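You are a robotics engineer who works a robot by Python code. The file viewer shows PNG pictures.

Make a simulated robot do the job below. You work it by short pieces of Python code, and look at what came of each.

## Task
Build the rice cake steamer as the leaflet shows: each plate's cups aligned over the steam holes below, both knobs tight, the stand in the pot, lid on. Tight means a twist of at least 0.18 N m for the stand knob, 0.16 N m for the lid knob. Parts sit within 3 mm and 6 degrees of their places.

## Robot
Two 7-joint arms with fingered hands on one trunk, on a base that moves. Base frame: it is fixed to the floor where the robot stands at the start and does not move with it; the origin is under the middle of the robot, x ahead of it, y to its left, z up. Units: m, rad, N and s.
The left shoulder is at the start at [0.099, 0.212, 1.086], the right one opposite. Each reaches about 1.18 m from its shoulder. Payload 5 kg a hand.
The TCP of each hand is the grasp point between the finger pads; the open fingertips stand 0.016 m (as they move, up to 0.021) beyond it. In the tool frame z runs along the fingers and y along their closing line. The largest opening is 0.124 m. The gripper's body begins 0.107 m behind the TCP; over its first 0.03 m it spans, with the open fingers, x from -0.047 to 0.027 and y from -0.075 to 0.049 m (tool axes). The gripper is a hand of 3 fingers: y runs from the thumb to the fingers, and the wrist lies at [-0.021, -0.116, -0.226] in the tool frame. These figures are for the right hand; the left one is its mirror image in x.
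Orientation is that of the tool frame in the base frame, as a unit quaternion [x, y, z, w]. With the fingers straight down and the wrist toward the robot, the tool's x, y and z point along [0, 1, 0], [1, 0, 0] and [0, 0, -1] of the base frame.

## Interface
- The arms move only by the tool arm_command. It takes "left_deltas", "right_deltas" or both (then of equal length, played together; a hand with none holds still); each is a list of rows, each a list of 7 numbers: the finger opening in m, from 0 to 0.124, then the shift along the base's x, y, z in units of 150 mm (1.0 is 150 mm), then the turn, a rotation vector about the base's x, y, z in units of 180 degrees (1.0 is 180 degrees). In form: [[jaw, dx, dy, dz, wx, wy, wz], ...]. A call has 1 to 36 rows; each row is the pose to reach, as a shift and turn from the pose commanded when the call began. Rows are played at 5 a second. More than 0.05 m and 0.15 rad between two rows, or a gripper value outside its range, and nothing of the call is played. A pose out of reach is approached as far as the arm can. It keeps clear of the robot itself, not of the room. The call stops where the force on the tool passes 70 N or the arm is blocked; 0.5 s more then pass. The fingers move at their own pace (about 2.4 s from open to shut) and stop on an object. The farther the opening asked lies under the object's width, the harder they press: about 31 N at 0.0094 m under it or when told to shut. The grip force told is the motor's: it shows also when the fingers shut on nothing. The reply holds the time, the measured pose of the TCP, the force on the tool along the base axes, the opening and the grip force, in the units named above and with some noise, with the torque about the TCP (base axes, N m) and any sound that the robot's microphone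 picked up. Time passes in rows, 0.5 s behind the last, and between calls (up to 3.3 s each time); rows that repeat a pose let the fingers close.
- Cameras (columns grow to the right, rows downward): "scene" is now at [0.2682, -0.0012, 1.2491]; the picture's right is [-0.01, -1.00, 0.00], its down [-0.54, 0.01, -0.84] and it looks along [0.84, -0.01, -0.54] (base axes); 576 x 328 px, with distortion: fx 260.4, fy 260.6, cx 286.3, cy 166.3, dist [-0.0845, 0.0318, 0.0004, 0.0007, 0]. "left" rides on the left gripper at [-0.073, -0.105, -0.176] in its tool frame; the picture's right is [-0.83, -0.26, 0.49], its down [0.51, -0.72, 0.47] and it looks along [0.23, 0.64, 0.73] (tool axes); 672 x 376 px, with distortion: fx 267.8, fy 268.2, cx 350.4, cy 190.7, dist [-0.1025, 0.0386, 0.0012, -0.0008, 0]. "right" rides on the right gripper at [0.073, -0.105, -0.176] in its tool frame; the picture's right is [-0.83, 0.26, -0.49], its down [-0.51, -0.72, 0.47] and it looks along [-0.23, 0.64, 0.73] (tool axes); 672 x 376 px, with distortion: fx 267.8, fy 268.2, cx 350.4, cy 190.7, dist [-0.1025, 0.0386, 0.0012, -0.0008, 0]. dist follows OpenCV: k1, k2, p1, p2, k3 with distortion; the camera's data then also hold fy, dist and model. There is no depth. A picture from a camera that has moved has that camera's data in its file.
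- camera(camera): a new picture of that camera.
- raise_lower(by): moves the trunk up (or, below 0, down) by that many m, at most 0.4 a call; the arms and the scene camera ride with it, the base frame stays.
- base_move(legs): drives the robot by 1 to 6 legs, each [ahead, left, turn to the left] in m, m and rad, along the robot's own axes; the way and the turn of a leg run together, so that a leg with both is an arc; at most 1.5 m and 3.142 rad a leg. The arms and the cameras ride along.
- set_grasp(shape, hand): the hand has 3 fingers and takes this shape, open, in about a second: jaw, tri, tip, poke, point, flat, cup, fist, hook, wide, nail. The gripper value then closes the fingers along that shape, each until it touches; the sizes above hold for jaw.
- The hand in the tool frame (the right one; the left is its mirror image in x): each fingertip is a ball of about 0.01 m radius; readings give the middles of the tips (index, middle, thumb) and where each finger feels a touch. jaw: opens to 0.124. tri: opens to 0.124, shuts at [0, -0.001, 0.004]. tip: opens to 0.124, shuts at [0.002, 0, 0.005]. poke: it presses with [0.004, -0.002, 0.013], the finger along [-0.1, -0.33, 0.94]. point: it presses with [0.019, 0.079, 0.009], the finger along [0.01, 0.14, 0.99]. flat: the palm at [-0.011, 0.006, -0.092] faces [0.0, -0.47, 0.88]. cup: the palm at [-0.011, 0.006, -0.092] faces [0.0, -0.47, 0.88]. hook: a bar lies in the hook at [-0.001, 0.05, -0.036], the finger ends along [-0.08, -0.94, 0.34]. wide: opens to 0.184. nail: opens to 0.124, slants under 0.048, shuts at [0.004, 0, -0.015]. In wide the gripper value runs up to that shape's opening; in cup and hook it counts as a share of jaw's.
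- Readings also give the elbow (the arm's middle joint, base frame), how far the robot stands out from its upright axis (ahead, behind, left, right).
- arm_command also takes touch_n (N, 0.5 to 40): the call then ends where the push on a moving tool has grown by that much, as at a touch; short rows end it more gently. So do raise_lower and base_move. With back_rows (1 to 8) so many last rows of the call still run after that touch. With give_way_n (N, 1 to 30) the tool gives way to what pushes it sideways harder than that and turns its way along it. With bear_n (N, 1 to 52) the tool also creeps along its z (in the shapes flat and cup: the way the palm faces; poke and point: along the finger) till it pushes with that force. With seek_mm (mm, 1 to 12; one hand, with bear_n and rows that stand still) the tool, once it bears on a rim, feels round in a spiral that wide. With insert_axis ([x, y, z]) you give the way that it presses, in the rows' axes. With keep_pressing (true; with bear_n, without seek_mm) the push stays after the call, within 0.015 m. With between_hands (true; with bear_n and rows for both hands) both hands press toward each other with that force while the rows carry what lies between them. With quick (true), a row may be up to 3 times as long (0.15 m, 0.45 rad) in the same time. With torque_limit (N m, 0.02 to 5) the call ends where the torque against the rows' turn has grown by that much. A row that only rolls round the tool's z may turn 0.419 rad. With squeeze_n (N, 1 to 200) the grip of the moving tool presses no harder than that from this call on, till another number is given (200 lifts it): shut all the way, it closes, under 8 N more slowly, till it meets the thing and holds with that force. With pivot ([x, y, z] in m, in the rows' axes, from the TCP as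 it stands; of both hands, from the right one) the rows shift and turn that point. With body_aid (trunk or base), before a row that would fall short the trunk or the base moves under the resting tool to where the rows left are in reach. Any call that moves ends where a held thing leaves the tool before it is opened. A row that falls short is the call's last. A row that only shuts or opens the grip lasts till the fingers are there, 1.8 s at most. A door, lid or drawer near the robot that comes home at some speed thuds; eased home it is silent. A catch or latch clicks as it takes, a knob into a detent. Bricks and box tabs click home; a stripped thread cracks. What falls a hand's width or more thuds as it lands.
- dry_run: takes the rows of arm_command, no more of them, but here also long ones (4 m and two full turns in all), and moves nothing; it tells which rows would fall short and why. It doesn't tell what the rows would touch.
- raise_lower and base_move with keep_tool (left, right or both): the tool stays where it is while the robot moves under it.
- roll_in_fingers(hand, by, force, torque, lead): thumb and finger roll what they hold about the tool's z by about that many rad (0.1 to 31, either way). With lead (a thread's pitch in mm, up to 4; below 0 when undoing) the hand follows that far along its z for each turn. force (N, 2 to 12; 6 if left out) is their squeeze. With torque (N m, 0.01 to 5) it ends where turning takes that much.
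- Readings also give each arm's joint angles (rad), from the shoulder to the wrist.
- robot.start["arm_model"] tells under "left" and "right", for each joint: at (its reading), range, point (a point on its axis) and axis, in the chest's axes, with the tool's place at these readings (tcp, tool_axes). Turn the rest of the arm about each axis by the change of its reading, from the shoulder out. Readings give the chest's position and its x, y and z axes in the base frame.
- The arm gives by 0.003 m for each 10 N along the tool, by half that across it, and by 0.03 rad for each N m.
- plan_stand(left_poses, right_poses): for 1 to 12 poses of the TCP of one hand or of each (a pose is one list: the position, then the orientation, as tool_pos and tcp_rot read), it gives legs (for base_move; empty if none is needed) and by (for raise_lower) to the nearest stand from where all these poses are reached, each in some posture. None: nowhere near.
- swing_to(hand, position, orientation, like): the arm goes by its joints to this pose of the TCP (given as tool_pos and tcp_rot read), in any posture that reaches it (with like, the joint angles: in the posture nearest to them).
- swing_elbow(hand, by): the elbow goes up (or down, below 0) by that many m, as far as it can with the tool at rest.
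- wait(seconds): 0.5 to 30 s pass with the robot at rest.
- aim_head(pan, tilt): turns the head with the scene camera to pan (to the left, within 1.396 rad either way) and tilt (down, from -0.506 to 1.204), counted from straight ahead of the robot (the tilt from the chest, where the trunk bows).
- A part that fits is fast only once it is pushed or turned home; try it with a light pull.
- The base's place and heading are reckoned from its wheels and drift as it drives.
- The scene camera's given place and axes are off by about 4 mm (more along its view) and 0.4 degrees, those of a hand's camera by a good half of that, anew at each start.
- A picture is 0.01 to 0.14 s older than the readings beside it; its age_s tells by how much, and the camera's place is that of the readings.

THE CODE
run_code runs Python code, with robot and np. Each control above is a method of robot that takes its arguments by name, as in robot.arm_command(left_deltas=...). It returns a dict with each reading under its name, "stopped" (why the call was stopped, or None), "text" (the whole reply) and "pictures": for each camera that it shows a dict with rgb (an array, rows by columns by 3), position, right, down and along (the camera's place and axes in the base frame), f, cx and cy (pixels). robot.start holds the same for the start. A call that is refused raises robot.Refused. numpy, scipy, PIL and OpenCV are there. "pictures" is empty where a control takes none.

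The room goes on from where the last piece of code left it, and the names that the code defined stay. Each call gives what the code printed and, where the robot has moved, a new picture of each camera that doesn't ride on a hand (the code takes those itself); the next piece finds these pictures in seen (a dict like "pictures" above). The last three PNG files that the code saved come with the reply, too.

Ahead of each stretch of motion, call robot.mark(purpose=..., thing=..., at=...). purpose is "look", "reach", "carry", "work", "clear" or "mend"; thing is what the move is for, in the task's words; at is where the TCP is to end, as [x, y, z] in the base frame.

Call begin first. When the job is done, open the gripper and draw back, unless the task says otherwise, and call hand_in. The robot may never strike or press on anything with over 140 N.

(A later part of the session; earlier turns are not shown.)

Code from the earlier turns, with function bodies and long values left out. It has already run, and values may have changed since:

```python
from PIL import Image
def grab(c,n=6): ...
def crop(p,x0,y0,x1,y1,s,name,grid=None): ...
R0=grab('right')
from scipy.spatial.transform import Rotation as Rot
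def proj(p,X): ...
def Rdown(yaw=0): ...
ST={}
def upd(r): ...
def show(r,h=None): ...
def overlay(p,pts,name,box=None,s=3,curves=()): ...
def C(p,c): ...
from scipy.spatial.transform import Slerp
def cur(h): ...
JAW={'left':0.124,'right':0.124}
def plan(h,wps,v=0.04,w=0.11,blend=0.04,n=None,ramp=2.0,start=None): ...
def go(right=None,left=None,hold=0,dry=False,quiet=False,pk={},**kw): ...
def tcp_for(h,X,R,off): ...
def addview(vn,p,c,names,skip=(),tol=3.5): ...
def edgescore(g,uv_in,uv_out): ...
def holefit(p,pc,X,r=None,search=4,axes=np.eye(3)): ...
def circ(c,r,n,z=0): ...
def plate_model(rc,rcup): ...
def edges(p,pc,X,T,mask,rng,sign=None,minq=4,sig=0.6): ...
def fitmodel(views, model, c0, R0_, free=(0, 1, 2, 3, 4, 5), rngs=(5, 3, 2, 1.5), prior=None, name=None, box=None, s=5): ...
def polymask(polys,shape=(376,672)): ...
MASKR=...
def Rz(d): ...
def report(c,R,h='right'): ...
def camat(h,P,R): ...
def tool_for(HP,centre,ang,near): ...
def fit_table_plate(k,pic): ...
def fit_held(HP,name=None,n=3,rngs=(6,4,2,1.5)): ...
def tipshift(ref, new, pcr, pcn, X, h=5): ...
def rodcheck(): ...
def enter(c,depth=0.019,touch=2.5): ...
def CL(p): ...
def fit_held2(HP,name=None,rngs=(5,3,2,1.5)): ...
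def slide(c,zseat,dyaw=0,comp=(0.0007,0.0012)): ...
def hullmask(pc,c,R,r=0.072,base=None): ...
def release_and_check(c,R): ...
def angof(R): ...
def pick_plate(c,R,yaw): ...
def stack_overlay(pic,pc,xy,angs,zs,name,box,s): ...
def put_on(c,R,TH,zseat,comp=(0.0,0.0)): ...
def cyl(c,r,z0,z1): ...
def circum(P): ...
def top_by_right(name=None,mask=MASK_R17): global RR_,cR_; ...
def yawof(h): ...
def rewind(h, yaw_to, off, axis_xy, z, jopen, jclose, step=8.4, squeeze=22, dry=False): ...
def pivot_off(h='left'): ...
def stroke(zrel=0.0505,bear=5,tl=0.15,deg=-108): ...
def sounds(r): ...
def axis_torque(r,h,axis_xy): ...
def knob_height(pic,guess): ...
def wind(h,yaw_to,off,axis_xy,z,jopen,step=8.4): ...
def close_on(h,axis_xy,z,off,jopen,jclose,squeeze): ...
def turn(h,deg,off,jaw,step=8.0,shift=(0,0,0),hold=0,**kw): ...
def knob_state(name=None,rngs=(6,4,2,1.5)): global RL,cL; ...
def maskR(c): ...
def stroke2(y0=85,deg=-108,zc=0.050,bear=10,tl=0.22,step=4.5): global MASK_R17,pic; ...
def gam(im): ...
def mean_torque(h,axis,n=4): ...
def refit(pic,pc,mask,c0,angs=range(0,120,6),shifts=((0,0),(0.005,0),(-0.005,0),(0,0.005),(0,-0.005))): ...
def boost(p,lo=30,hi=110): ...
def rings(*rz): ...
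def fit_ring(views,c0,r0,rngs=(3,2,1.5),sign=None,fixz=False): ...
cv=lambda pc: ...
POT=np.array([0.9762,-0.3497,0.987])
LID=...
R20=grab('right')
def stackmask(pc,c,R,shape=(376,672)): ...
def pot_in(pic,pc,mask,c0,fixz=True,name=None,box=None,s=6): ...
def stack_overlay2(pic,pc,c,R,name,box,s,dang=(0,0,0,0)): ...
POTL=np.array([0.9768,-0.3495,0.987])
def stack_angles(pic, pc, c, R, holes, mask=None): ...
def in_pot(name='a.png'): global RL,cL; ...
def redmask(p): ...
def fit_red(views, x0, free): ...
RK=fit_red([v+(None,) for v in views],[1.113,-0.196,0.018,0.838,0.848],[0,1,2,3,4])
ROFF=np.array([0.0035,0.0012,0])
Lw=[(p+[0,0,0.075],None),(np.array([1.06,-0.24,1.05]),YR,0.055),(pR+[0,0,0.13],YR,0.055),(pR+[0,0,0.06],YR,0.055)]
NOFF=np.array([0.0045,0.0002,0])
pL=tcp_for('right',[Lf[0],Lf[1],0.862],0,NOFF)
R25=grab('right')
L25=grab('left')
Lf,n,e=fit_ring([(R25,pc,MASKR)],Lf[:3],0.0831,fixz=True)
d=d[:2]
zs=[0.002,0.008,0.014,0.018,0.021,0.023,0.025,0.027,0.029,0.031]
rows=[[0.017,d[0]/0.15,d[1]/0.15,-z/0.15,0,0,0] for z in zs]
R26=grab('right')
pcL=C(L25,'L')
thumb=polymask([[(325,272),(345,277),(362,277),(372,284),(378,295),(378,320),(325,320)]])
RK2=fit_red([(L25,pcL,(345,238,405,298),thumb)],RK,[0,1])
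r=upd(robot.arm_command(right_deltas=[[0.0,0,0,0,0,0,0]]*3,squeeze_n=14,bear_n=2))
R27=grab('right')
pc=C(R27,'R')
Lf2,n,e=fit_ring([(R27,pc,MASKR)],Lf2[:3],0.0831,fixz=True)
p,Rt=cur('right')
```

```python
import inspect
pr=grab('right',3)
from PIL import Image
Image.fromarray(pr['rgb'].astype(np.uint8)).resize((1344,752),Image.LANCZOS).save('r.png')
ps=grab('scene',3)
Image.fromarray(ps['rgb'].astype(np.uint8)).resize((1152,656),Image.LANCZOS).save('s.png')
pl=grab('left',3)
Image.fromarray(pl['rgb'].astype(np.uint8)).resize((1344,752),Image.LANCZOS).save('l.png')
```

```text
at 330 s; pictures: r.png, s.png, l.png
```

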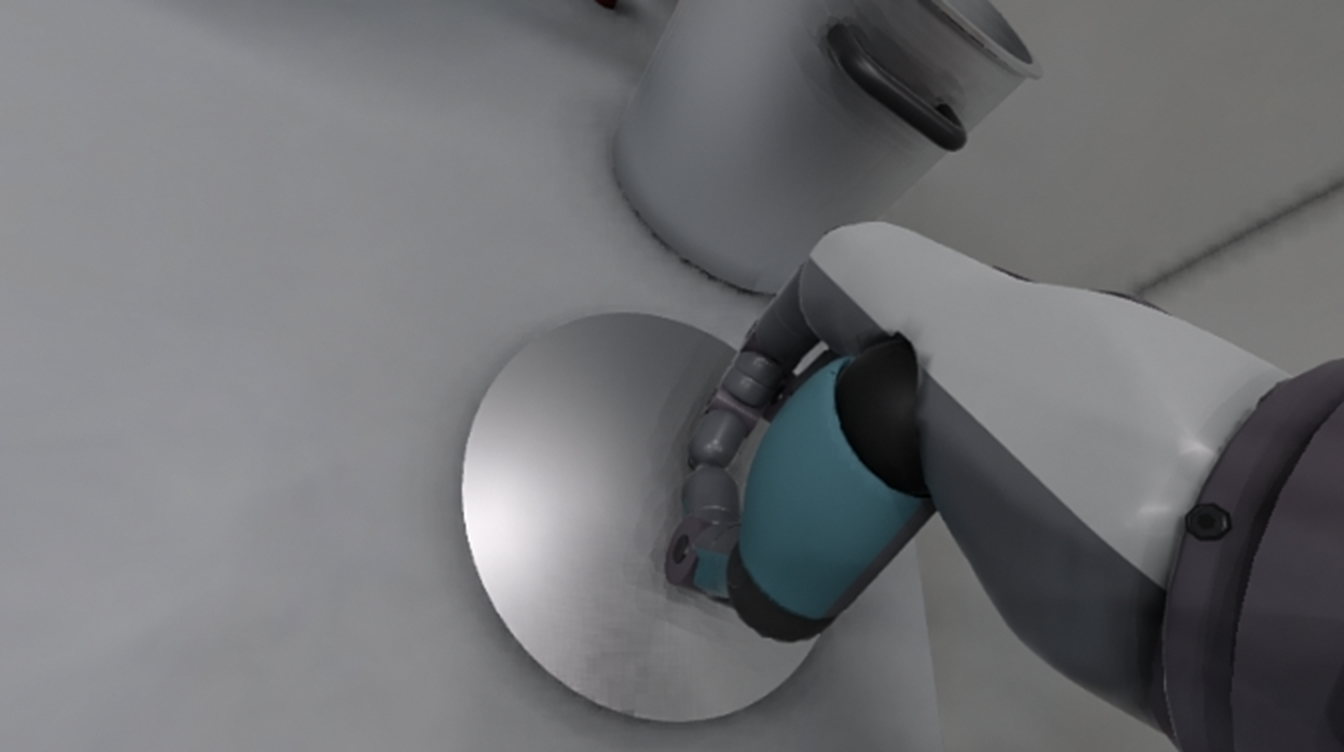

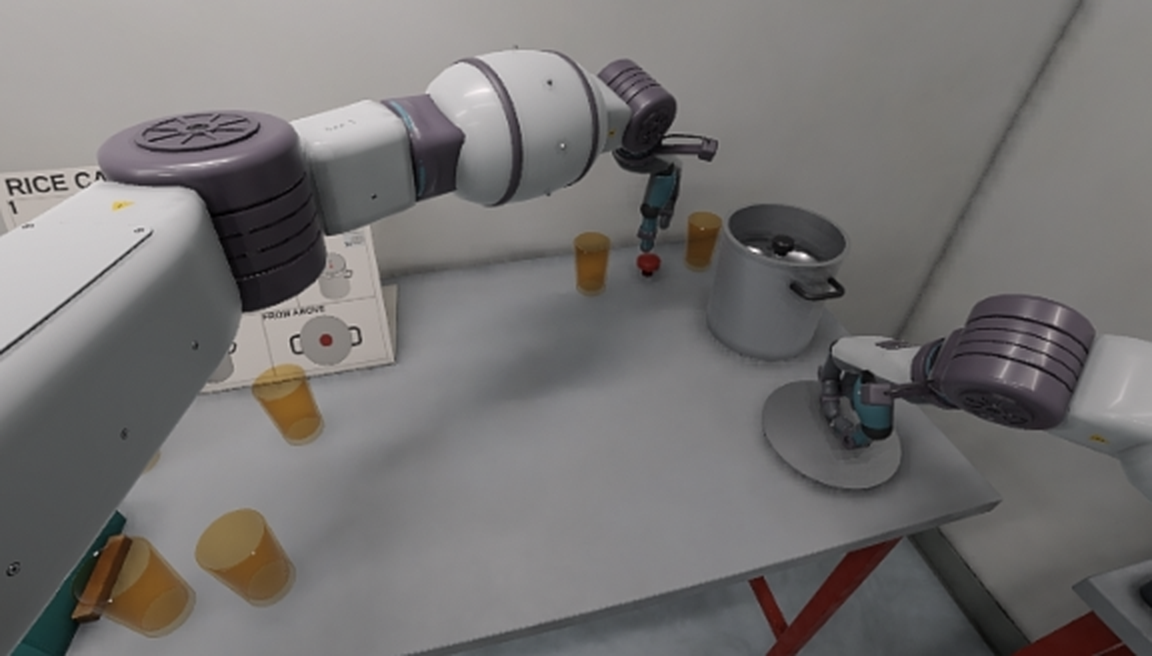

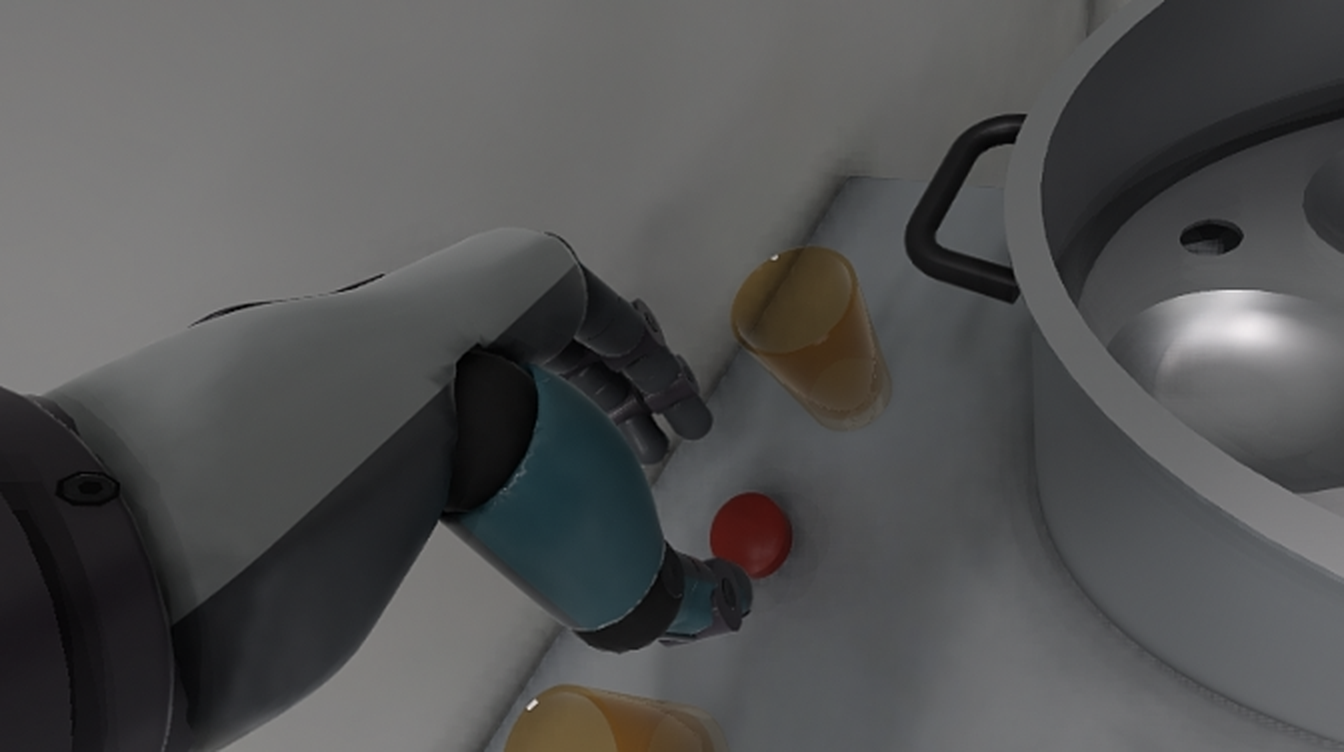

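```python
pr=grab('right',8)
q=dict(pr); q['rgb']=np.clip(255*(pr['rgb']/255.)**0.6,0,255).astype(np.uint8)
crop(q,320,195,395,275,12,'r.png')
ps=grab('scene',8)
q=dict(ps); q['rgb']=np.clip(255*(ps['rgb']/255.)**0.6,0,255).astype(np.uint8)
crop(q,385,175,455,245,12,'s.png')
print(LID,Lf2,POT,POTL,RK2,ROFF,NOFF)
print({k:v for k,v in ST.items() if k.startswith('right')})
```

```text
[ 0.7717 -0.3837  0.8308  0.0831] [ 0.7702 -0.3836  0.8308  0.0831] [ 0.9762 -0.3497  0.987 ] [ 0.9768 -0.3495  0.987 ] [ 1.1137 -0.1975  0.0189  0.8401  0.8509] [0.0035 0.0012 0.    ] [0.0045 0.0002 0.    ]
{'right_tool_pos': [0.7715, -0.3905, 0.8331], 'right_tcp_rot': [0.708, 0.707, 0.0, 0.001], 'right_force': [0.7, -0.2, 2.0], 'right_ft_torque': [0.06, -0.08, 0.0], 'right_gripper_width': 0.0014, 'right_grasp_force': 14.1, 'right_shape': 'nail', 'right_fingertips': [[0.0068, 0.0095, -0.0152], [-0.0134, -0.0031, -0.0714], [0.0022, -0.0109, -0.0165]], 'right_joint angles': [1.457, 1.311, -1.134, 2.222, -2.367, 1.119, -2.121], 'right_elbow': [0.3456, -0.7291, 1.0948], "right joints allow a turn about the tool's z of": [5.411, -0.524], 'right_mean force': [0.78, -0.6, 2.68], 'right_touch': [[0.0075, 0.0031, -0.0111], None, [0.0056, -0.0036, -0.0168]]}
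at 330 s; pictures: r.png, s.png
```

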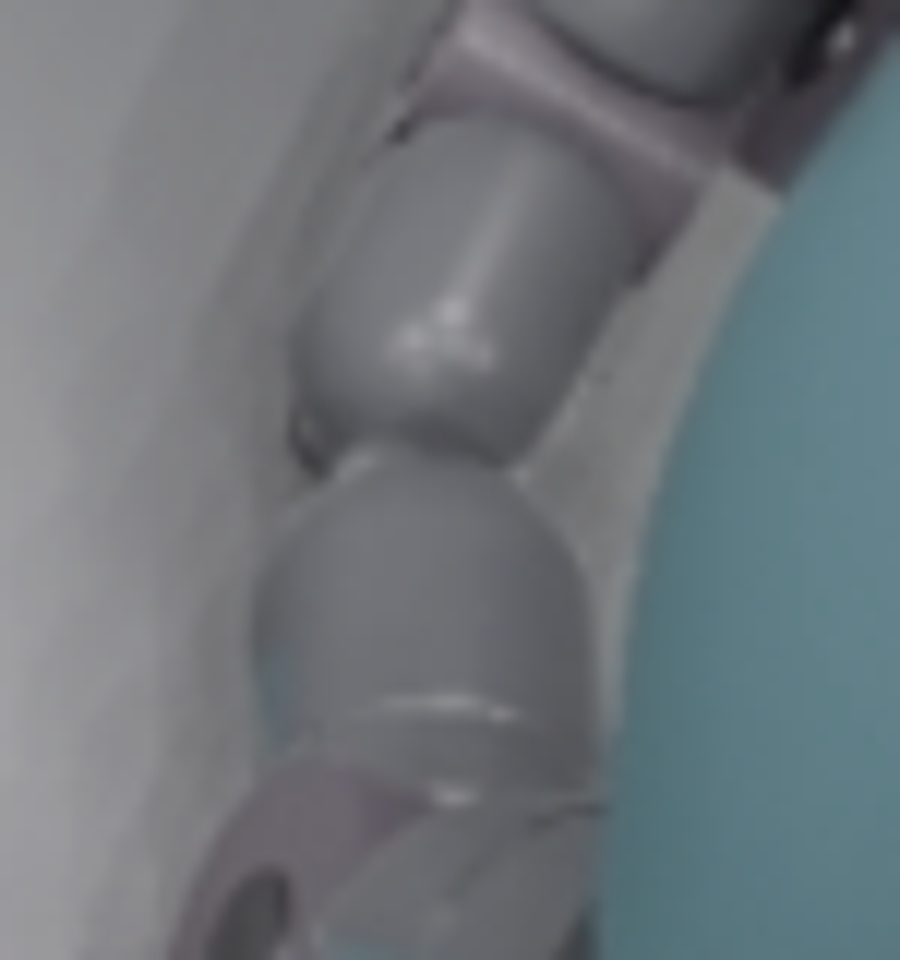

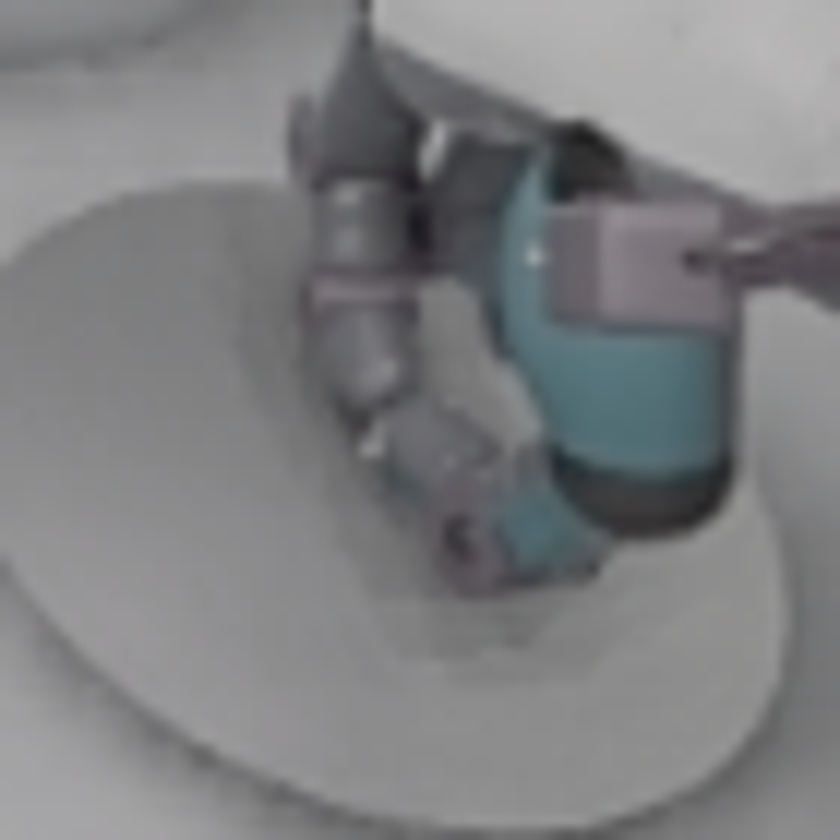

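```python
LM=rings((0.0831,0,160))
def handmask_now(pic,extra=None):
    return MASKR
Image.fromarray((MASKR*255).astype(np.uint8)).save('m.png') if False else None
MN=polymask([(372,170),(400,128),(405,108),(450,105),(672,170),(672,376),(560,376),(470,262),(420,322),(385,330),(328,300),(336,225),(352,190)]) if 'shape' not in inspect.signature(polymask).parameters or True else None
c0,R0,qq=fitmodel([(pr,C(pr,'R'),MN)],LM,Lf2[:3],Rot.identity(),name='f0.png')
p,Rt=cur('right'); print('lid',np.round(c0,4),np.round(R0.as_rotvec(degrees=True),1),qq,'in tool',np.round(Rt.inv().apply(c0-p),4))
```

```text
Traceback (most recent call last):
  File "code93", line 6, in <module>
    MN=polymask([(372,170),(400,128),(405,108),(450,105),(672,170),(672,376),(560,376),(470,262),(420,322),(385,330),(328,300),(336,225),(352,190)]) if 'shape' not in inspect.signature(polymask).parameters or True else None
       ~~~~~~~~^^^^^^^^^^^^^^^^^^^^^^^^^^^^^^^^^^^^^^^^^^^^^^^^^^^^^^^^^^^^^^^^^^^^^^^^^^^^^^^^^^^^^^^^^^^^^^^^^^^^^^^^^^^^^^^^^^^^^^^^^^^^^^^^^^^^^
  File "code23", line 44, in polymask
    for q in polys: cv2.fillPoly(m,[np.round(np.array(q)).astype(np.int32)],1)
                    ~~~~~~~~~~~~^^^^^^^^^^^^^^^^^^^^^^^^^^^^^^^^^^^^^^^^^^^^^^
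cv2.error: OpenCV(4.12.0) /io/opencv/modules/imgproc/src/drawing.cpp:2426: error: (-215:Assertion failed) p.checkVector(2, CV_32S) > 0 in function 'fillPoly'
at 330 s; pictures: none, as the robot has not moved
```

```python
MN=polymask([[(372,170),(400,128),(405,108),(450,105),(672,170),(672,376),(560,376),(470,262),(420,322),(385,330),(328,300),(336,225),(352,190)]])
c0,R0,qq=fitmodel([(pr,C(pr,'R'),MN)],LM,Lf2[:3],Rot.identity(),name='f0.png')
p,Rt=cur('right'); print('lid',np.round(c0,4),np.round(R0.as_rotvec(degrees=True),1),qq,'in tool',np.round(Rt.inv().apply(c0-p),4))
```

```text
lid [ 0.7702 -0.3836  0.8309] [-0.1  0.1 -2.8] (np.int64(101), 0.06) in tool [ 0.0069 -0.0013  0.0022]
at 330 s; pictures: f0.png
```

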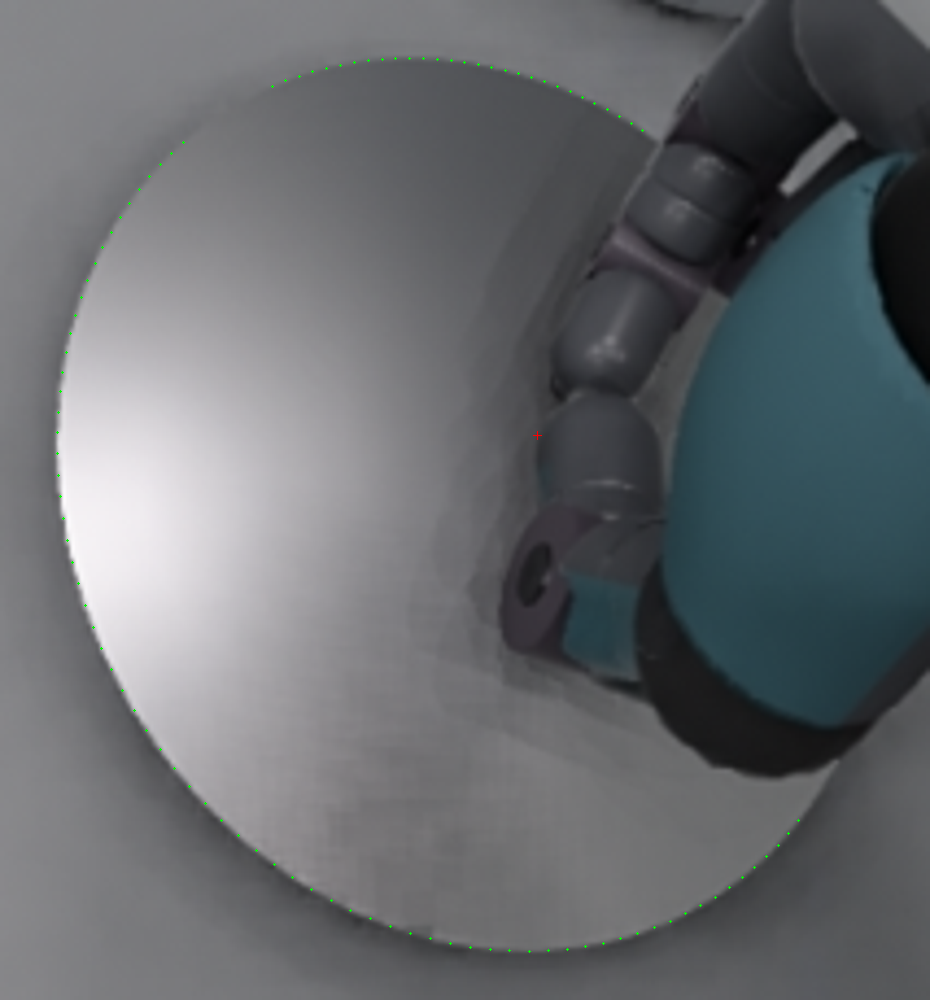

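```python
p,Rt=cur('right')
robot.mark(purpose='carry',thing='lid',at=[0.9765,-0.357,0.99])
rows=[[0,0,0,dz/0.15,0,0,0] for dz in (0.003,0.007,0.012,0.017)]
r=upd(robot.arm_command(right_deltas=rows)); show(r,'right')
pr=grab('right',6)
p,Rt=cur('right')
c1,R1,qq=fitmodel([(pr,C(pr,'R'),MN)],LM,p+Rt.apply([0.0069,-0.0013,0.0022]),Rot.identity(),free=(0,1,2,3,4),rngs=(12,8,5,3,2,1.5),name='f0.png')
print('lid',np.round(c1,4),np.round(R1.as_rotvec(degrees=True),1),qq,'in tool',np.round(Rt.inv().apply(c1-p),4))
```

```text
t 331.1 stopped None
right [0.7715, -0.3892, 0.8488] rpy [-0.2 -0.  -0.1] F [0.1, 0.5, -1.4] T [-0.03, 0.01, 0.0] w 0.0001 g 14.2 
   q [1.475, 1.314, -1.117, 2.234, -2.335, 1.145, -2.133] el [0.3468, -0.727, 1.0991] tips [[0.0068, 0.0094, -0.0141], [-0.0126, -0.0035, -0.0723], [0.0036, -0.0112, -0.0172]]
  >> right_touch: [[0.007, 0.0019, -0.0153], -, [0.0065, -0.0027, -0.0148]]
  >> right joints allow a turn about the tool's z of: [5.411, -0.524]
lid [ 0.7703 -0.3837  0.8454] [-2.5  2.6  0. ] (np.int64(100), 0.07) in tool [ 0.0055 -0.0012  0.0034]
at 331 s; pictures: scene, f0.png
```

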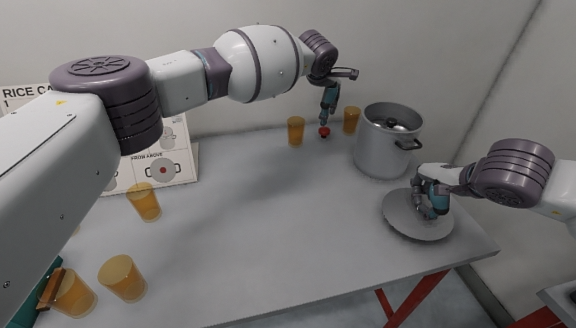

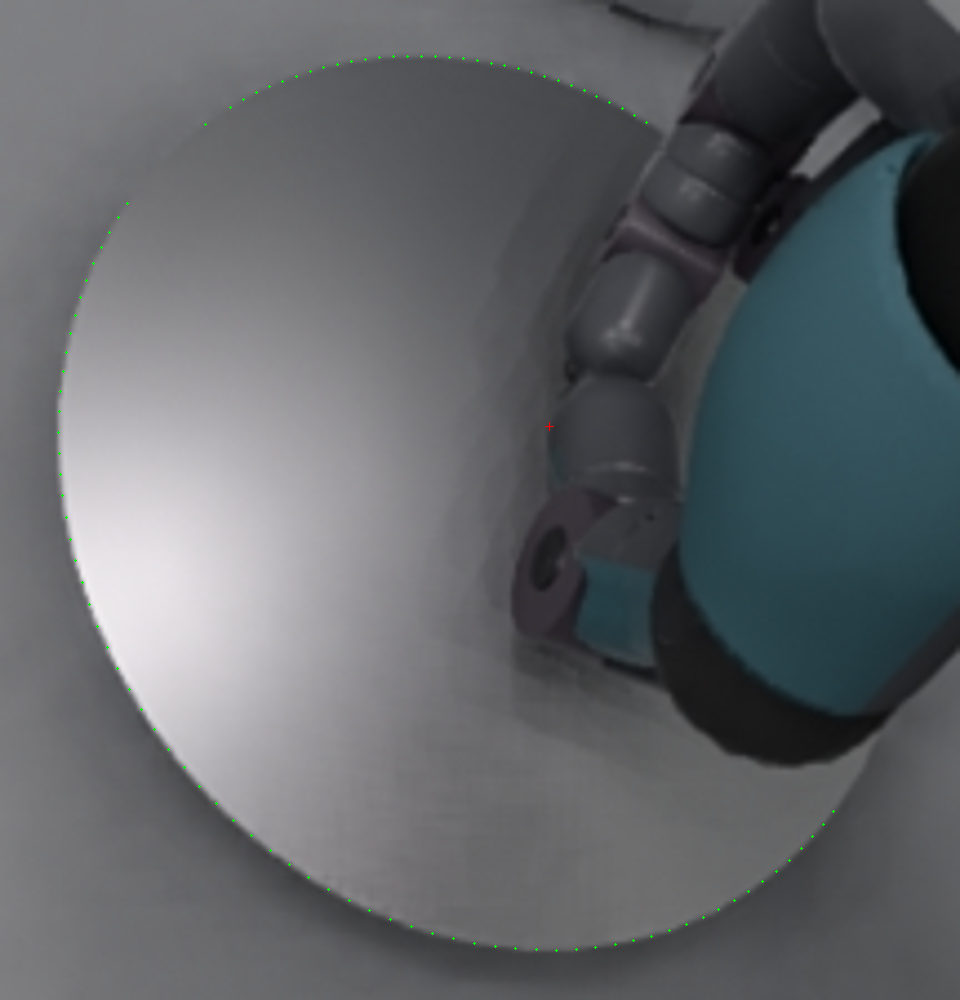

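```python
def lid_state(cg=None,Rg=None,rngs=(5,3,2,1.5),name=None,n=5):
    pic=grab('right',n); p,Rt=cur('right')
    c,R,qq=fitmodel([(pic,C(pic,'R'),MN)],LM,p+Rt.apply(LIDT[0]) if cg is None else cg,(Rt*LIDT[1]) if Rg is None else Rg,free=(0,1,2,3,4),rngs=rngs,name=name)
    n_=R.apply([0,0,1]); print('lid',np.round(c,4),'normal tilt deg',np.round(np.degrees(n_[:2]),1),qq,'in tool',np.round(Rt.inv().apply(c-p),4),np.round(np.degrees(Rt.inv().apply(n_)[:2]),1))
    return pic,c,R,(Rt.inv().apply(c-p),Rt.inv()*R)
p,Rt=cur('right'); LIDT=(Rt.inv().apply(c1-p),Rt.inv()*R1)
_=lid_state()
r=upd(robot.wait(seconds=1.5)); show(r,'right')
pic,c,R,LIDT=lid_state()
```

```text
lid [ 0.7703 -0.3837  0.8454] normal tilt deg [2.6 2.5] (np.int64(100), 0.07) in tool [ 0.0055 -0.0012  0.0034] [2.3 2.6]
t 332.6 stopped None
right [0.7716, -0.3891, 0.8486] rpy [-0.2  0.1 -0.1] F [-0.1, -0.2, -1.4] T [-0.04, 0.0, 0.0] w 0.0001 g 14.0 
   q [1.475, 1.314, -1.117, 2.234, -2.335, 1.145, -2.133] el [0.3468, -0.727, 1.0991] tips [[0.0072, 0.0078, -0.0133], [-0.0126, -0.0035, -0.0723], [0.0042, -0.0085, -0.0162]]
  >> left_mean force: [-0.02, 0.08, 0.09]
  >> right_mean force: [-0.08, 0.01, -1.28]
  >> right_touch: [[0.0117, 0.0019, -0.0055], -, [0.0107, -0.0031, -0.0057]]
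lid [ 0.7718 -0.3814  0.8419] normal tilt deg [-1.2  9.1] (np.int64(96), 0.06) in tool [0.0077 0.0002 0.0067] [ 8.8 -1.3]
at 333 s; pictures: scene
```

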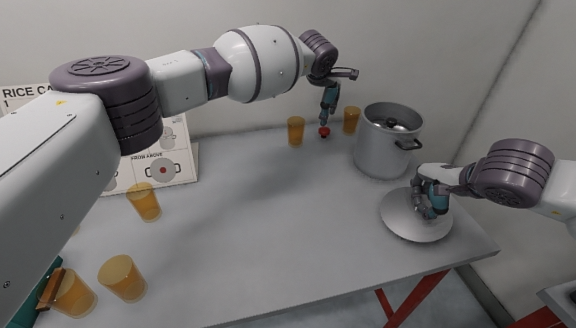

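```python
import linecache,re
keys=sorted([k for k in linecache.cache if k.startswith('code')],key=lambda s:int(re.sub(r'\D','',s)))
print(keys)
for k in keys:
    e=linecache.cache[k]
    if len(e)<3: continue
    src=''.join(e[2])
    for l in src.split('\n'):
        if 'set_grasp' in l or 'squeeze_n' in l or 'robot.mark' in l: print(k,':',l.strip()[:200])
```

```text
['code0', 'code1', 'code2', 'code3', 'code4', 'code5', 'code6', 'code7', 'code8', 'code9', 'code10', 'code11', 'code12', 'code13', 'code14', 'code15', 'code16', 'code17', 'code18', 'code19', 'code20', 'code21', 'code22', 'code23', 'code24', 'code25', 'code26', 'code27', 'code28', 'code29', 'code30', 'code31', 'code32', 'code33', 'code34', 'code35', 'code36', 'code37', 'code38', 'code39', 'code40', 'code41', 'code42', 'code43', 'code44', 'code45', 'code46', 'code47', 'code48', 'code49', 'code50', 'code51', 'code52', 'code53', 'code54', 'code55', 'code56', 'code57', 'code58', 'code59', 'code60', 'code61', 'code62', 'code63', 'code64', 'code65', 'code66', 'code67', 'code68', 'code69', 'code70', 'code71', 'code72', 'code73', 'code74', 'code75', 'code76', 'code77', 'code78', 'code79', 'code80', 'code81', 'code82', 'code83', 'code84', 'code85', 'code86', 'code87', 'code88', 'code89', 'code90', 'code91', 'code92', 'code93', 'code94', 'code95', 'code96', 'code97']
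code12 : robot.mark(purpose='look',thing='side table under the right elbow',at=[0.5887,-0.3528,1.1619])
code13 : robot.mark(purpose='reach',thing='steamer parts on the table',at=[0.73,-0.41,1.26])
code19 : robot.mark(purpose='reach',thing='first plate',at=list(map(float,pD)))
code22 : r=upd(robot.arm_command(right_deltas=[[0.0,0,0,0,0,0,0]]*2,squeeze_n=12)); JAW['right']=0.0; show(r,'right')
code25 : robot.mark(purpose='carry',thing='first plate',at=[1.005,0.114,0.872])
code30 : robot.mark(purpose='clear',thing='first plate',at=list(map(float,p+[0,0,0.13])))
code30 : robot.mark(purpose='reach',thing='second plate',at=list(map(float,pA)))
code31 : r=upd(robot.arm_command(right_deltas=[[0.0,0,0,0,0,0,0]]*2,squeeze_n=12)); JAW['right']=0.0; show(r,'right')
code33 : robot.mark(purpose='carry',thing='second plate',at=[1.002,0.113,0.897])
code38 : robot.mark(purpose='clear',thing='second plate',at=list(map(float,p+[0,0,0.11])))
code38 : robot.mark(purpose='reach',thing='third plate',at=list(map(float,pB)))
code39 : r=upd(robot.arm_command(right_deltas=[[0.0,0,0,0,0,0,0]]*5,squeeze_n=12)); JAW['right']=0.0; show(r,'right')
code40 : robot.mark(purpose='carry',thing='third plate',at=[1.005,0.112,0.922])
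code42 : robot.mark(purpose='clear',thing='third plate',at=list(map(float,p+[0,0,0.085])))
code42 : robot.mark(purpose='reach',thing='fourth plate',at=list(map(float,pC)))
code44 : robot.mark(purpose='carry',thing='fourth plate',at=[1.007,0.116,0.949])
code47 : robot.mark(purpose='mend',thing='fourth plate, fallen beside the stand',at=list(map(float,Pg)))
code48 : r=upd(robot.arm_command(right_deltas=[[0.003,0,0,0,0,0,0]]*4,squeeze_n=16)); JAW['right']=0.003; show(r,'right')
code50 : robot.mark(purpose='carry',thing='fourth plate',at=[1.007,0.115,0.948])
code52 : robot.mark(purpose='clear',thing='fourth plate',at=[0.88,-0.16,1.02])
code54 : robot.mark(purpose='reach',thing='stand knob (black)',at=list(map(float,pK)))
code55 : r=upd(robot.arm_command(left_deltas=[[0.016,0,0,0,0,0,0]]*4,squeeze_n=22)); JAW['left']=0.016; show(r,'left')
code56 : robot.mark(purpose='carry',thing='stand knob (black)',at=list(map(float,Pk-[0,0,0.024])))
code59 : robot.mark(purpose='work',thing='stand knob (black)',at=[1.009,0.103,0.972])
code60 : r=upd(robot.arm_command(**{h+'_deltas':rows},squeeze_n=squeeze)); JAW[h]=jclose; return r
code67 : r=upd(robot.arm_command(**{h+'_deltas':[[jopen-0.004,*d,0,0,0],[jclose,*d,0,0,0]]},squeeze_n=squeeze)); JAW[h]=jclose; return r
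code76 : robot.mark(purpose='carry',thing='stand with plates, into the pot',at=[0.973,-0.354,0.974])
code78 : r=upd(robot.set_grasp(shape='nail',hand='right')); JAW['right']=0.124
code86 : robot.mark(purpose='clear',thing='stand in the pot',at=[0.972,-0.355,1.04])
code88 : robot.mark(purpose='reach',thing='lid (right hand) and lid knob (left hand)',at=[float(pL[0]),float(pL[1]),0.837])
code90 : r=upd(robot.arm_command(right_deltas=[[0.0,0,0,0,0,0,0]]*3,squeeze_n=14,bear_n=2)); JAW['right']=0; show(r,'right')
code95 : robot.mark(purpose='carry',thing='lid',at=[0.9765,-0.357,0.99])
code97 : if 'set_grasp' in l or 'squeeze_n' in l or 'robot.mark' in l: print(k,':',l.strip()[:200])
at 333 s; pictures: none, as the robot has not moved
```

```python
p,Rt=cur('right')
robot.mark(purpose='mend',thing='lid, crept in the pinch: set down and grip anew',at=[0.772,-0.387,0.834])
rows=[[0,0,0,-dz/0.15,0,0,0] for dz in (0.004,0.008,0.0108)]+[[0.017,0,0,-0.011/0.15,0,0,0]]
r=upd(robot.arm_command(right_deltas=rows)); JAW['right']=0.017; show(r,'right')
def stud_now(name='a.png'):
    global Lf2
    pic=grab('right',6); pc=C(pic,'R'); p,Rt=cur('right')
    c,R,qq=fitmodel([(pic,pc,MN)],LM,Lf2[:3],Rot.identity(),free=(0,1,2,3,4),rngs=(8,5,3,2,1.5)); Lf2=np.r_[c,0.0831]
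    print('lid',np.round(c,4),np.round(np.degrees(R.apply([0,0,1])[:2]),1),qq,'stud in tool',np.round(Rt.inv().apply(c+R.apply([0,0,0.018])-p),4))
    q=dict(pic); q['rgb']=np.clip(255*(pic['rgb']/255.)**0.6,0,255).astype(np.uint8)
    overlay(q,list(proj(pc,[c+R.apply([0,0,z]) for z in (0.0095,0.020)])),name,(315,195,395,285),11); return pic
R28=stud_now()
```

```text
t 334.2 stopped None
right [0.7715, -0.3883, 0.8369] rpy [-0.2  0.1 -0.1] F [0.0, -1.0, 0.2] T [-0.04, 0.0, -0.01] w 0.0165 g 0.1 
   q [1.459, 1.311, -1.124, 2.227, -2.358, 1.129, -2.126] el [0.3469, -0.7228, 1.0936] tips [[0.0051, 0.0192, -0.0135], [-0.0121, -0.0042, -0.0572], [0.0025, -0.0185, -0.0171]]
  >> right joints allow a turn about the tool's z of: [5.411, -0.524]
lid [ 0.7693 -0.3741  0.8307] [0.1 0.1] (np.int64(101), 0.06) stud in tool [ 0.0141 -0.0022 -0.0118]
at 334 s; pictures: scene, a.png
```

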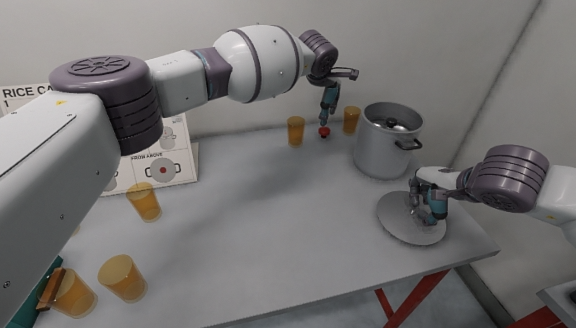

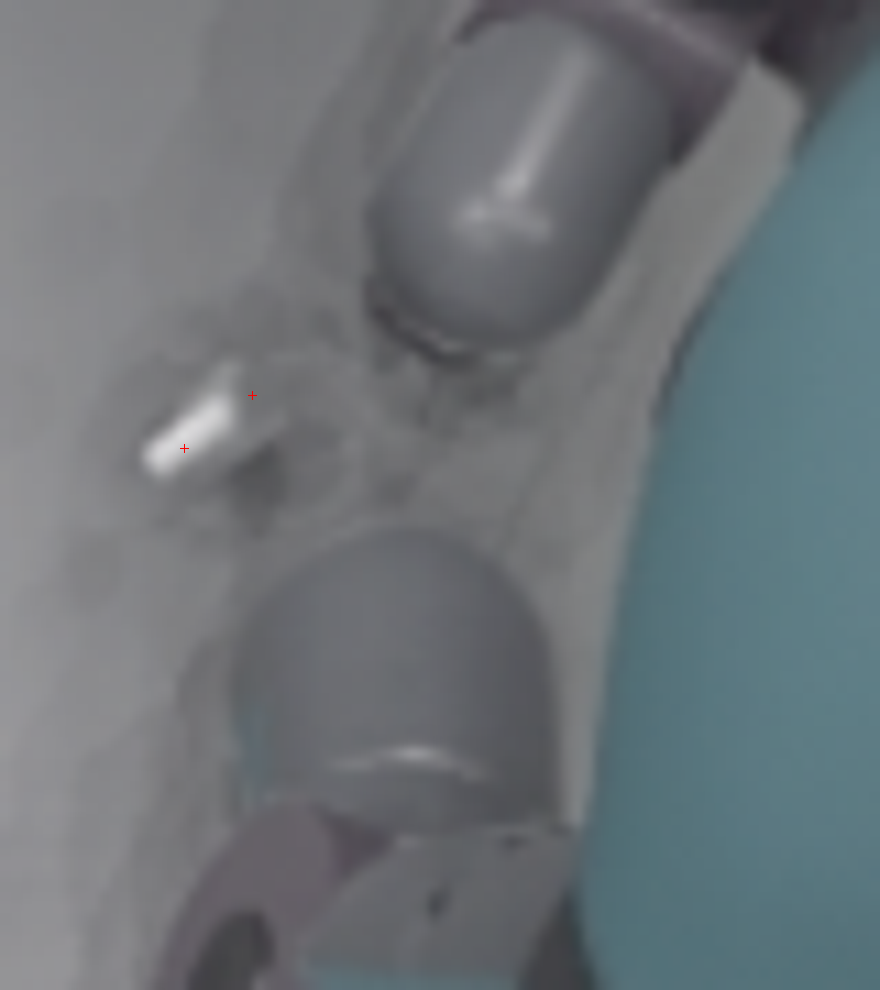

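```python
NOFF=np.array([0.0047,-0.0003,0])
p,Rt=cur('right'); d=(tcp_for('right',[Lf2[0],Lf2[1],0],0,NOFF)-p)[:2]; print(d)
rows=[[0.017,f*d[0]/0.15,f*d[1]/0.15,-z/0.15,0,0,0] for f,z in ((0.5,0.0003),(1,0.0012))]
r=upd(robot.arm_command(right_deltas=[list(map(float,x)) for x in rows])); show(r,'right')
R28=stud_now()
```

```text
[-0.0019  0.0095]
t 335.0 stopped None
right [0.7685, -0.3802, 0.8354] rpy [-0.2  0.1 -0.1] F [-1.4, -0.2, -0.9] T [0.0, -0.03, 0.01] w 0.0166 g 0.1 
   q [1.457, 1.295, -1.124, 2.236, -2.37, 1.148, -2.108] el [0.3498, -0.7249, 1.0918] tips [[0.0051, 0.0192, -0.0135], [-0.0121, -0.0042, -0.0572], [0.0025, -0.0185, -0.0171]]
  >> right joints allow a turn about the tool's z of: [5.411, -0.524]
lid [ 0.7691 -0.3721  0.8296] [0.1 0.1] (np.int64(100), 0.06) stud in tool [ 0.0081  0.0006 -0.0122]
at 335 s; pictures: scene, a.png
```

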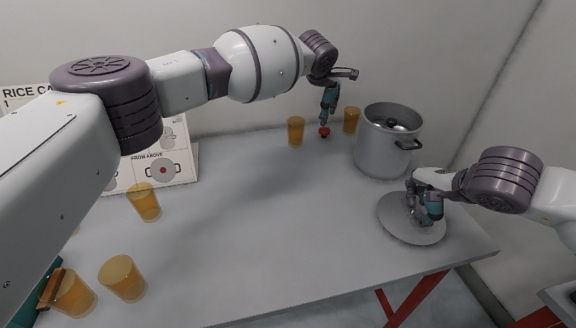

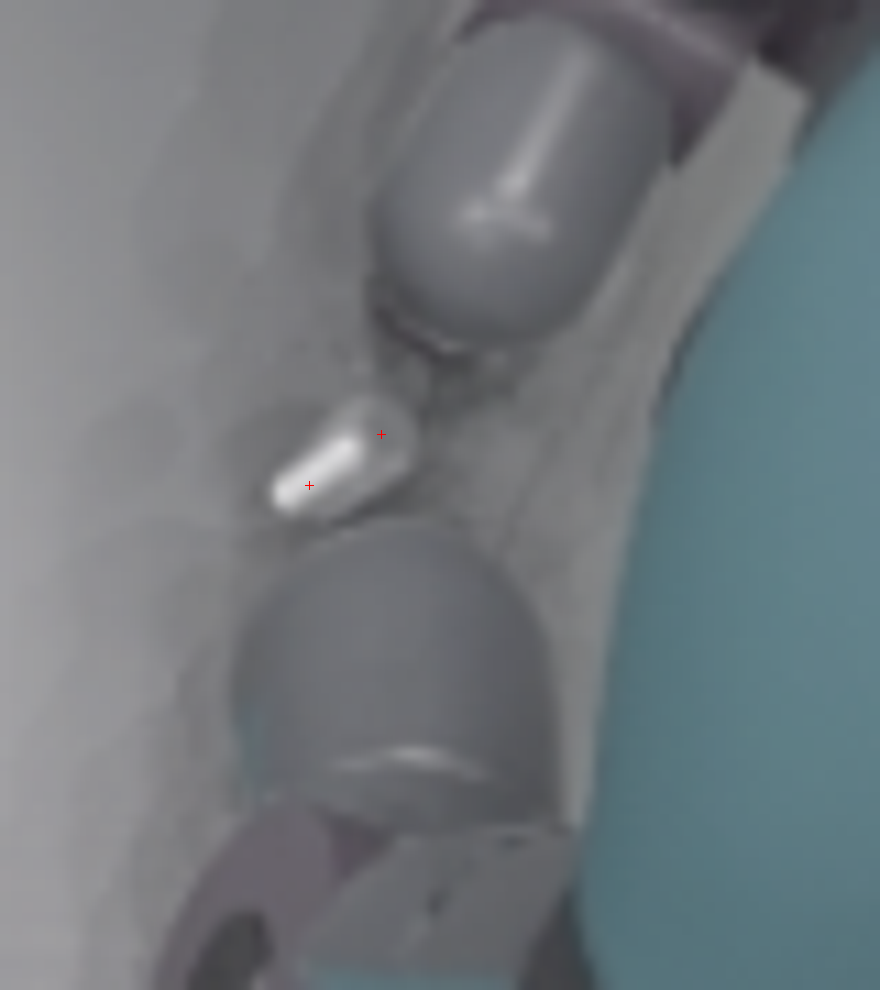

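```python
rows=[[0.017,0.0004/0.15,0.0032/0.15,-0.0022/0.15,0,0,0]]
r=upd(robot.arm_command(right_deltas=[list(map(float,x)) for x in rows])); show(r,'right')
R28=stud_now()
```

```text
t 335.5 stopped None
right [0.7707, -0.3753, 0.8341] rpy [-0.2 -0.  -0.1] F [-0.2, 0.0, 0.7] T [0.02, 0.04, -0.01] w 0.0166 g 0.1 
   q [1.454, 1.286, -1.126, 2.238, -2.379, 1.155, -2.101] el [0.3558, -0.7243, 1.0874] tips [[0.0051, 0.0192, -0.0135], [-0.0121, -0.0042, -0.0572], [0.0025, -0.0185, -0.0171]]
  >> right joints allow a turn about the tool's z of: [5.411, -0.524]
lid [ 0.7698 -0.3716  0.83  ] [ 0.1 -0.1] (np.int64(100), 0.06) stud in tool [ 0.0037 -0.0009 -0.0139]
at 336 s; pictures: scene, a.png
```

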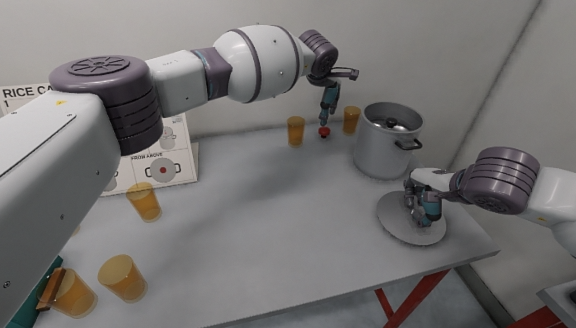

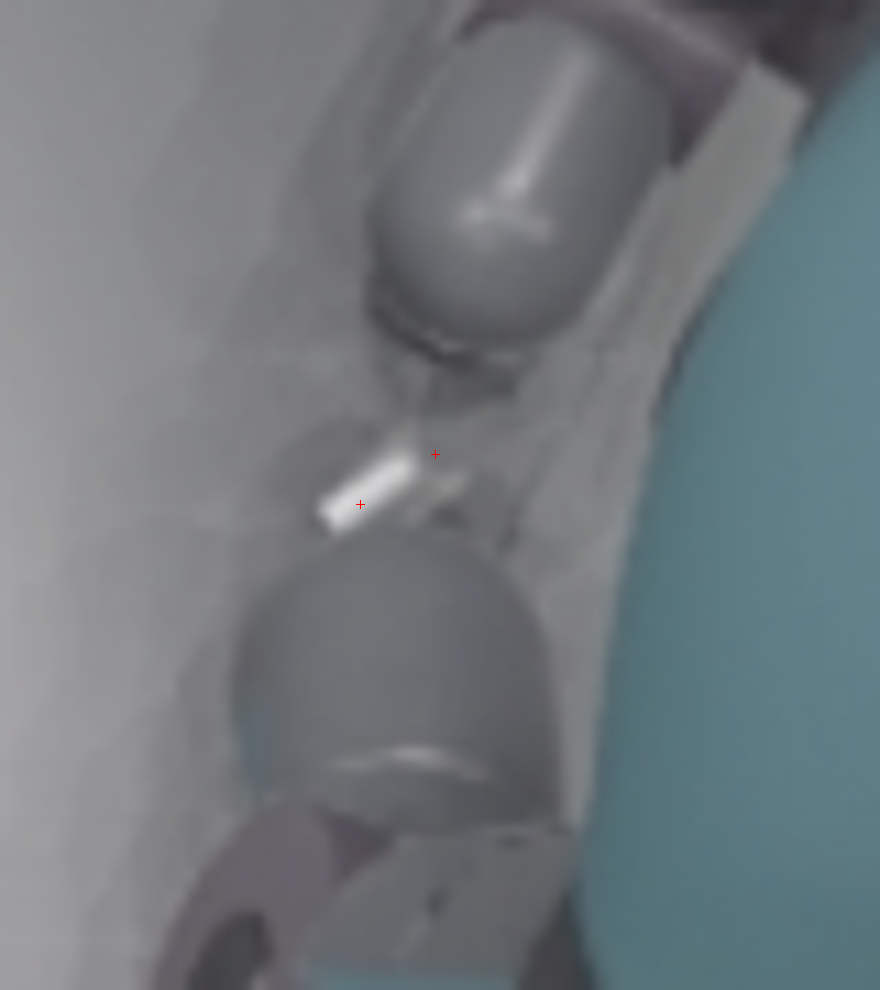

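```python
r=upd(robot.arm_command(right_deltas=[[0.017,0,0,0,0,0,0]]*3+[[0.0,0,0,0,0,0,0]]*3,squeeze_n=6,bear_n=3)); JAW['right']=0; show(r,'right')
R28=stud_now()
```

```text
t 337.6 stopped None
right [0.7707, -0.3753, 0.8314] rpy [-0.2 -0.  -0.1] F [-0.8, -0.8, 0.5] T [0.05, 0.0, 0.02] w 0.0037 g 6.1 
   q [1.45, 1.286, -1.126, 2.236, -2.382, 1.152, -2.101] el [0.3548, -0.7236, 1.0876] tips [[0.0059, 0.0096, -0.0155], [-0.0128, -0.005, -0.0609], [0.0031, -0.0127, -0.0164]]
  >> left_mean force: [-0.01, -0.27, 0.0]
  >> right_mean force: [0.83, -0.06, 2.11]
  >> right_touch: [[0.0063, 0.003, -0.013], -, [0.0043, -0.0036, -0.0174]]
  >> right joints allow a turn about the tool's z of: [5.411, -0.524]
lid [ 0.7694 -0.3727  0.8312] [ 0.2 -0. ] (np.int64(101), 0.06) stud in tool [ 0.0026 -0.0012 -0.0178]
at 338 s; pictures: scene, a.png
```

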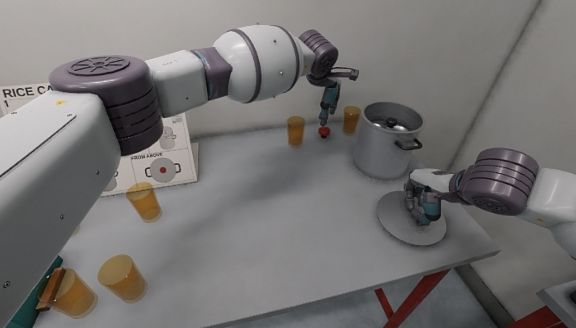

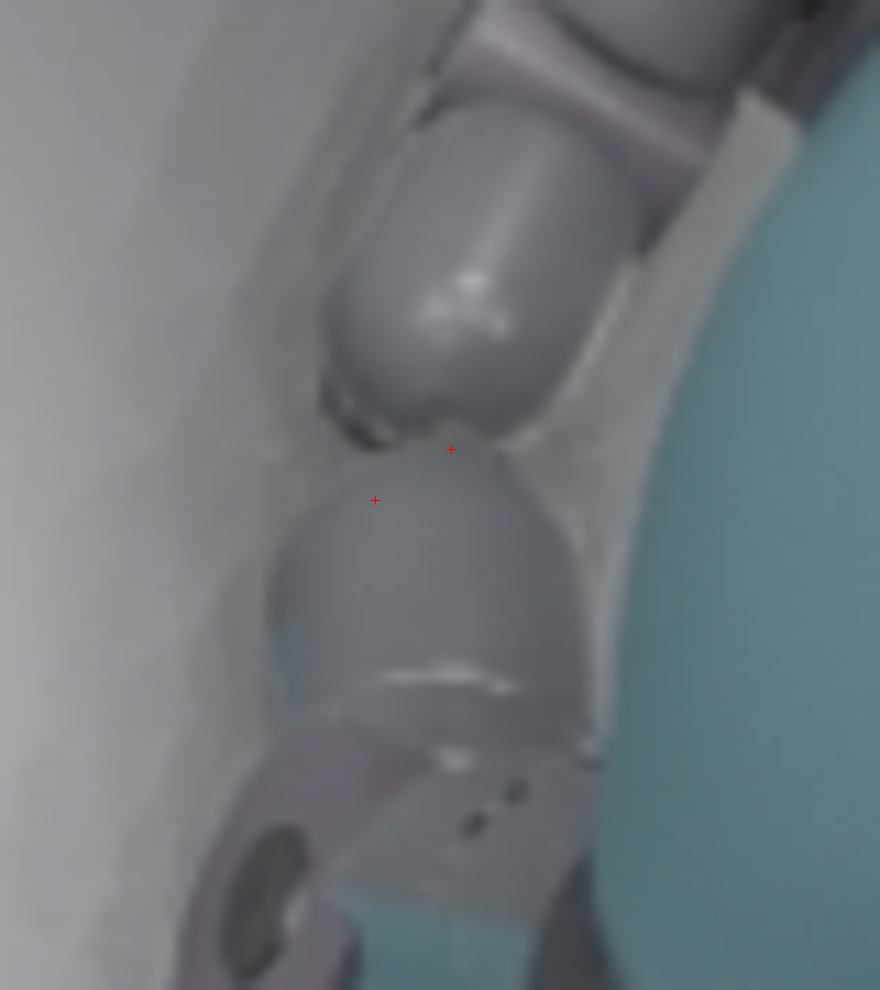

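```python
robot.mark(purpose='carry',thing='lid',at=[0.9765,-0.355,0.99])
rows=[[0,0,0,dz/0.15,0,0,0] for dz in (0.004,0.009,0.015)]
r=upd(robot.arm_command(right_deltas=rows)); show(r,'right')
LIDT=(np.array([0.0026,-0.0012,0.001]),cur('right')[1].inv())
pic,c,R,LIDT=lid_state(rngs=(8,5,3,2,1.5))
r=upd(robot.wait(seconds=1.5)); print(r['time'],r['right_touch'],r['right_fingertips'],r['right_mean force'],r['right_gripper_width'])
pic,c,R,LIDT=lid_state(rngs=(8,5,3,2,1.5))
```

```text
t 338.6 stopped None
right [0.7717, -0.3762, 0.8469] rpy [-0.2  0.   0. ] F [-0.1, 1.1, -2.8] T [0.0, 0.0, 0.0] w 0.0027 g 6.0 
   q [1.468, 1.29, -1.112, 2.244, -2.354, 1.171, -2.114] el [0.3569, -0.7226, 1.0896] tips [[0.0062, 0.0093, -0.0153], [-0.0131, -0.0023, -0.0709], [0.0031, -0.0127, -0.0164]]
  >> right_touch: [[0.0049, 0.0012, -0.0145], -, [0.0043, -0.0037, -0.0172]]
  >> right joints allow a turn about the tool's z of: [5.411, -0.524]
lid [ 0.7688 -0.3725  0.8441] normal tilt deg [2.6 0.4] (np.int64(102), 0.06) in tool [ 0.0037 -0.0029  0.0028] [0.2 2.6]
340.1 [[0.0046, 0.0013, -0.0149], None, [0.0038, -0.0042, -0.0157]] [[0.0062, 0.0093, -0.0153], [-0.0125, -0.0022, -0.0713], [0.0031, -0.0127, -0.0164]] [0.05, -0.03, -1.64] 0.0027
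lid [ 0.7686 -0.3726  0.8435] normal tilt deg [3.5 0.4] (np.int64(101), 0.07) in tool [ 0.0036 -0.0032  0.0031] [0.2 3.4]
at 340 s; pictures: scene
```

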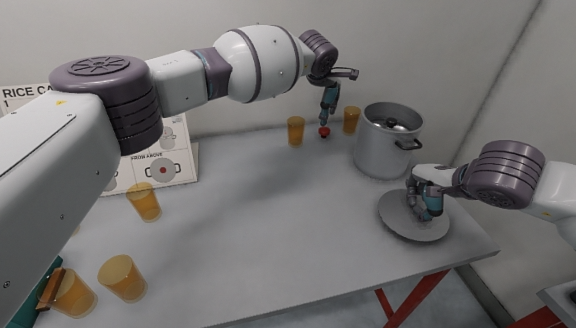

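```python
L30=grab('left',6); pcL=C(L30,'L')
ML=polymask([[(0,376),(0,190),(255,108),(290,112),(335,150),(360,200),(380,290),(380,330),(250,376)]])
PL,n_,e_=pot_in(L30,pcL,ML,POT); print('pot by left cam',PL,n_,e_)
Rh=Rot.from_rotvec([0.3,-4.0,0],degrees=True)*Rdown(0)
Ph=np.array([POT[0],POT[1],1.012])-Rh.apply([0.0036,-0.0034,0.0036])
p,Rt=cur('right')
W=[(np.array([p[0]-0.002,p[1],0.985]),None),(np.array([0.80,-0.371,1.03]),Slerp([0,1],Rot.concatenate([Rt,Rh]))(0.3)),(np.array([Ph[0]-0.02,Ph[1]-0.002,1.028]),Rh),(Ph,Rh)]
pk=dict(v=0.04,blend=0.025,ramp=3)
rows=plan('right',W,**pk); T=np.array(rows)[:,1:4]*0.15+p; print(np.round(T,3))
d=go(right=W,dry=True,pk=pk)
```

```text
pot by left cam [ 0.9748 -0.3476  0.987 ] 50 0.35
[[ 0.772 -0.376  0.853]
 [ 0.771 -0.376  0.872]
 [ 0.771 -0.376  0.904]
 [ 0.77  -0.376  0.941]
 [ 0.772 -0.376  0.978]
 [ 0.787 -0.373  1.011]
 [ 0.815 -0.37   1.028]
 [ 0.852 -0.366  1.029]
 [ 0.89  -0.362  1.029]
 [ 0.927 -0.358  1.028]
 [ 0.957 -0.356  1.025]
 [ 0.974 -0.354  1.019]
 [ 0.979 -0.353  1.016]]
13 rows every row is in reach
right fingertips at the last pose, as now bent (base frame): [[0.986, -0.348, 1.031], [0.971, -0.367, 1.086], [0.964, -0.351, 1.032]]
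at 340 s; pictures: scene
```

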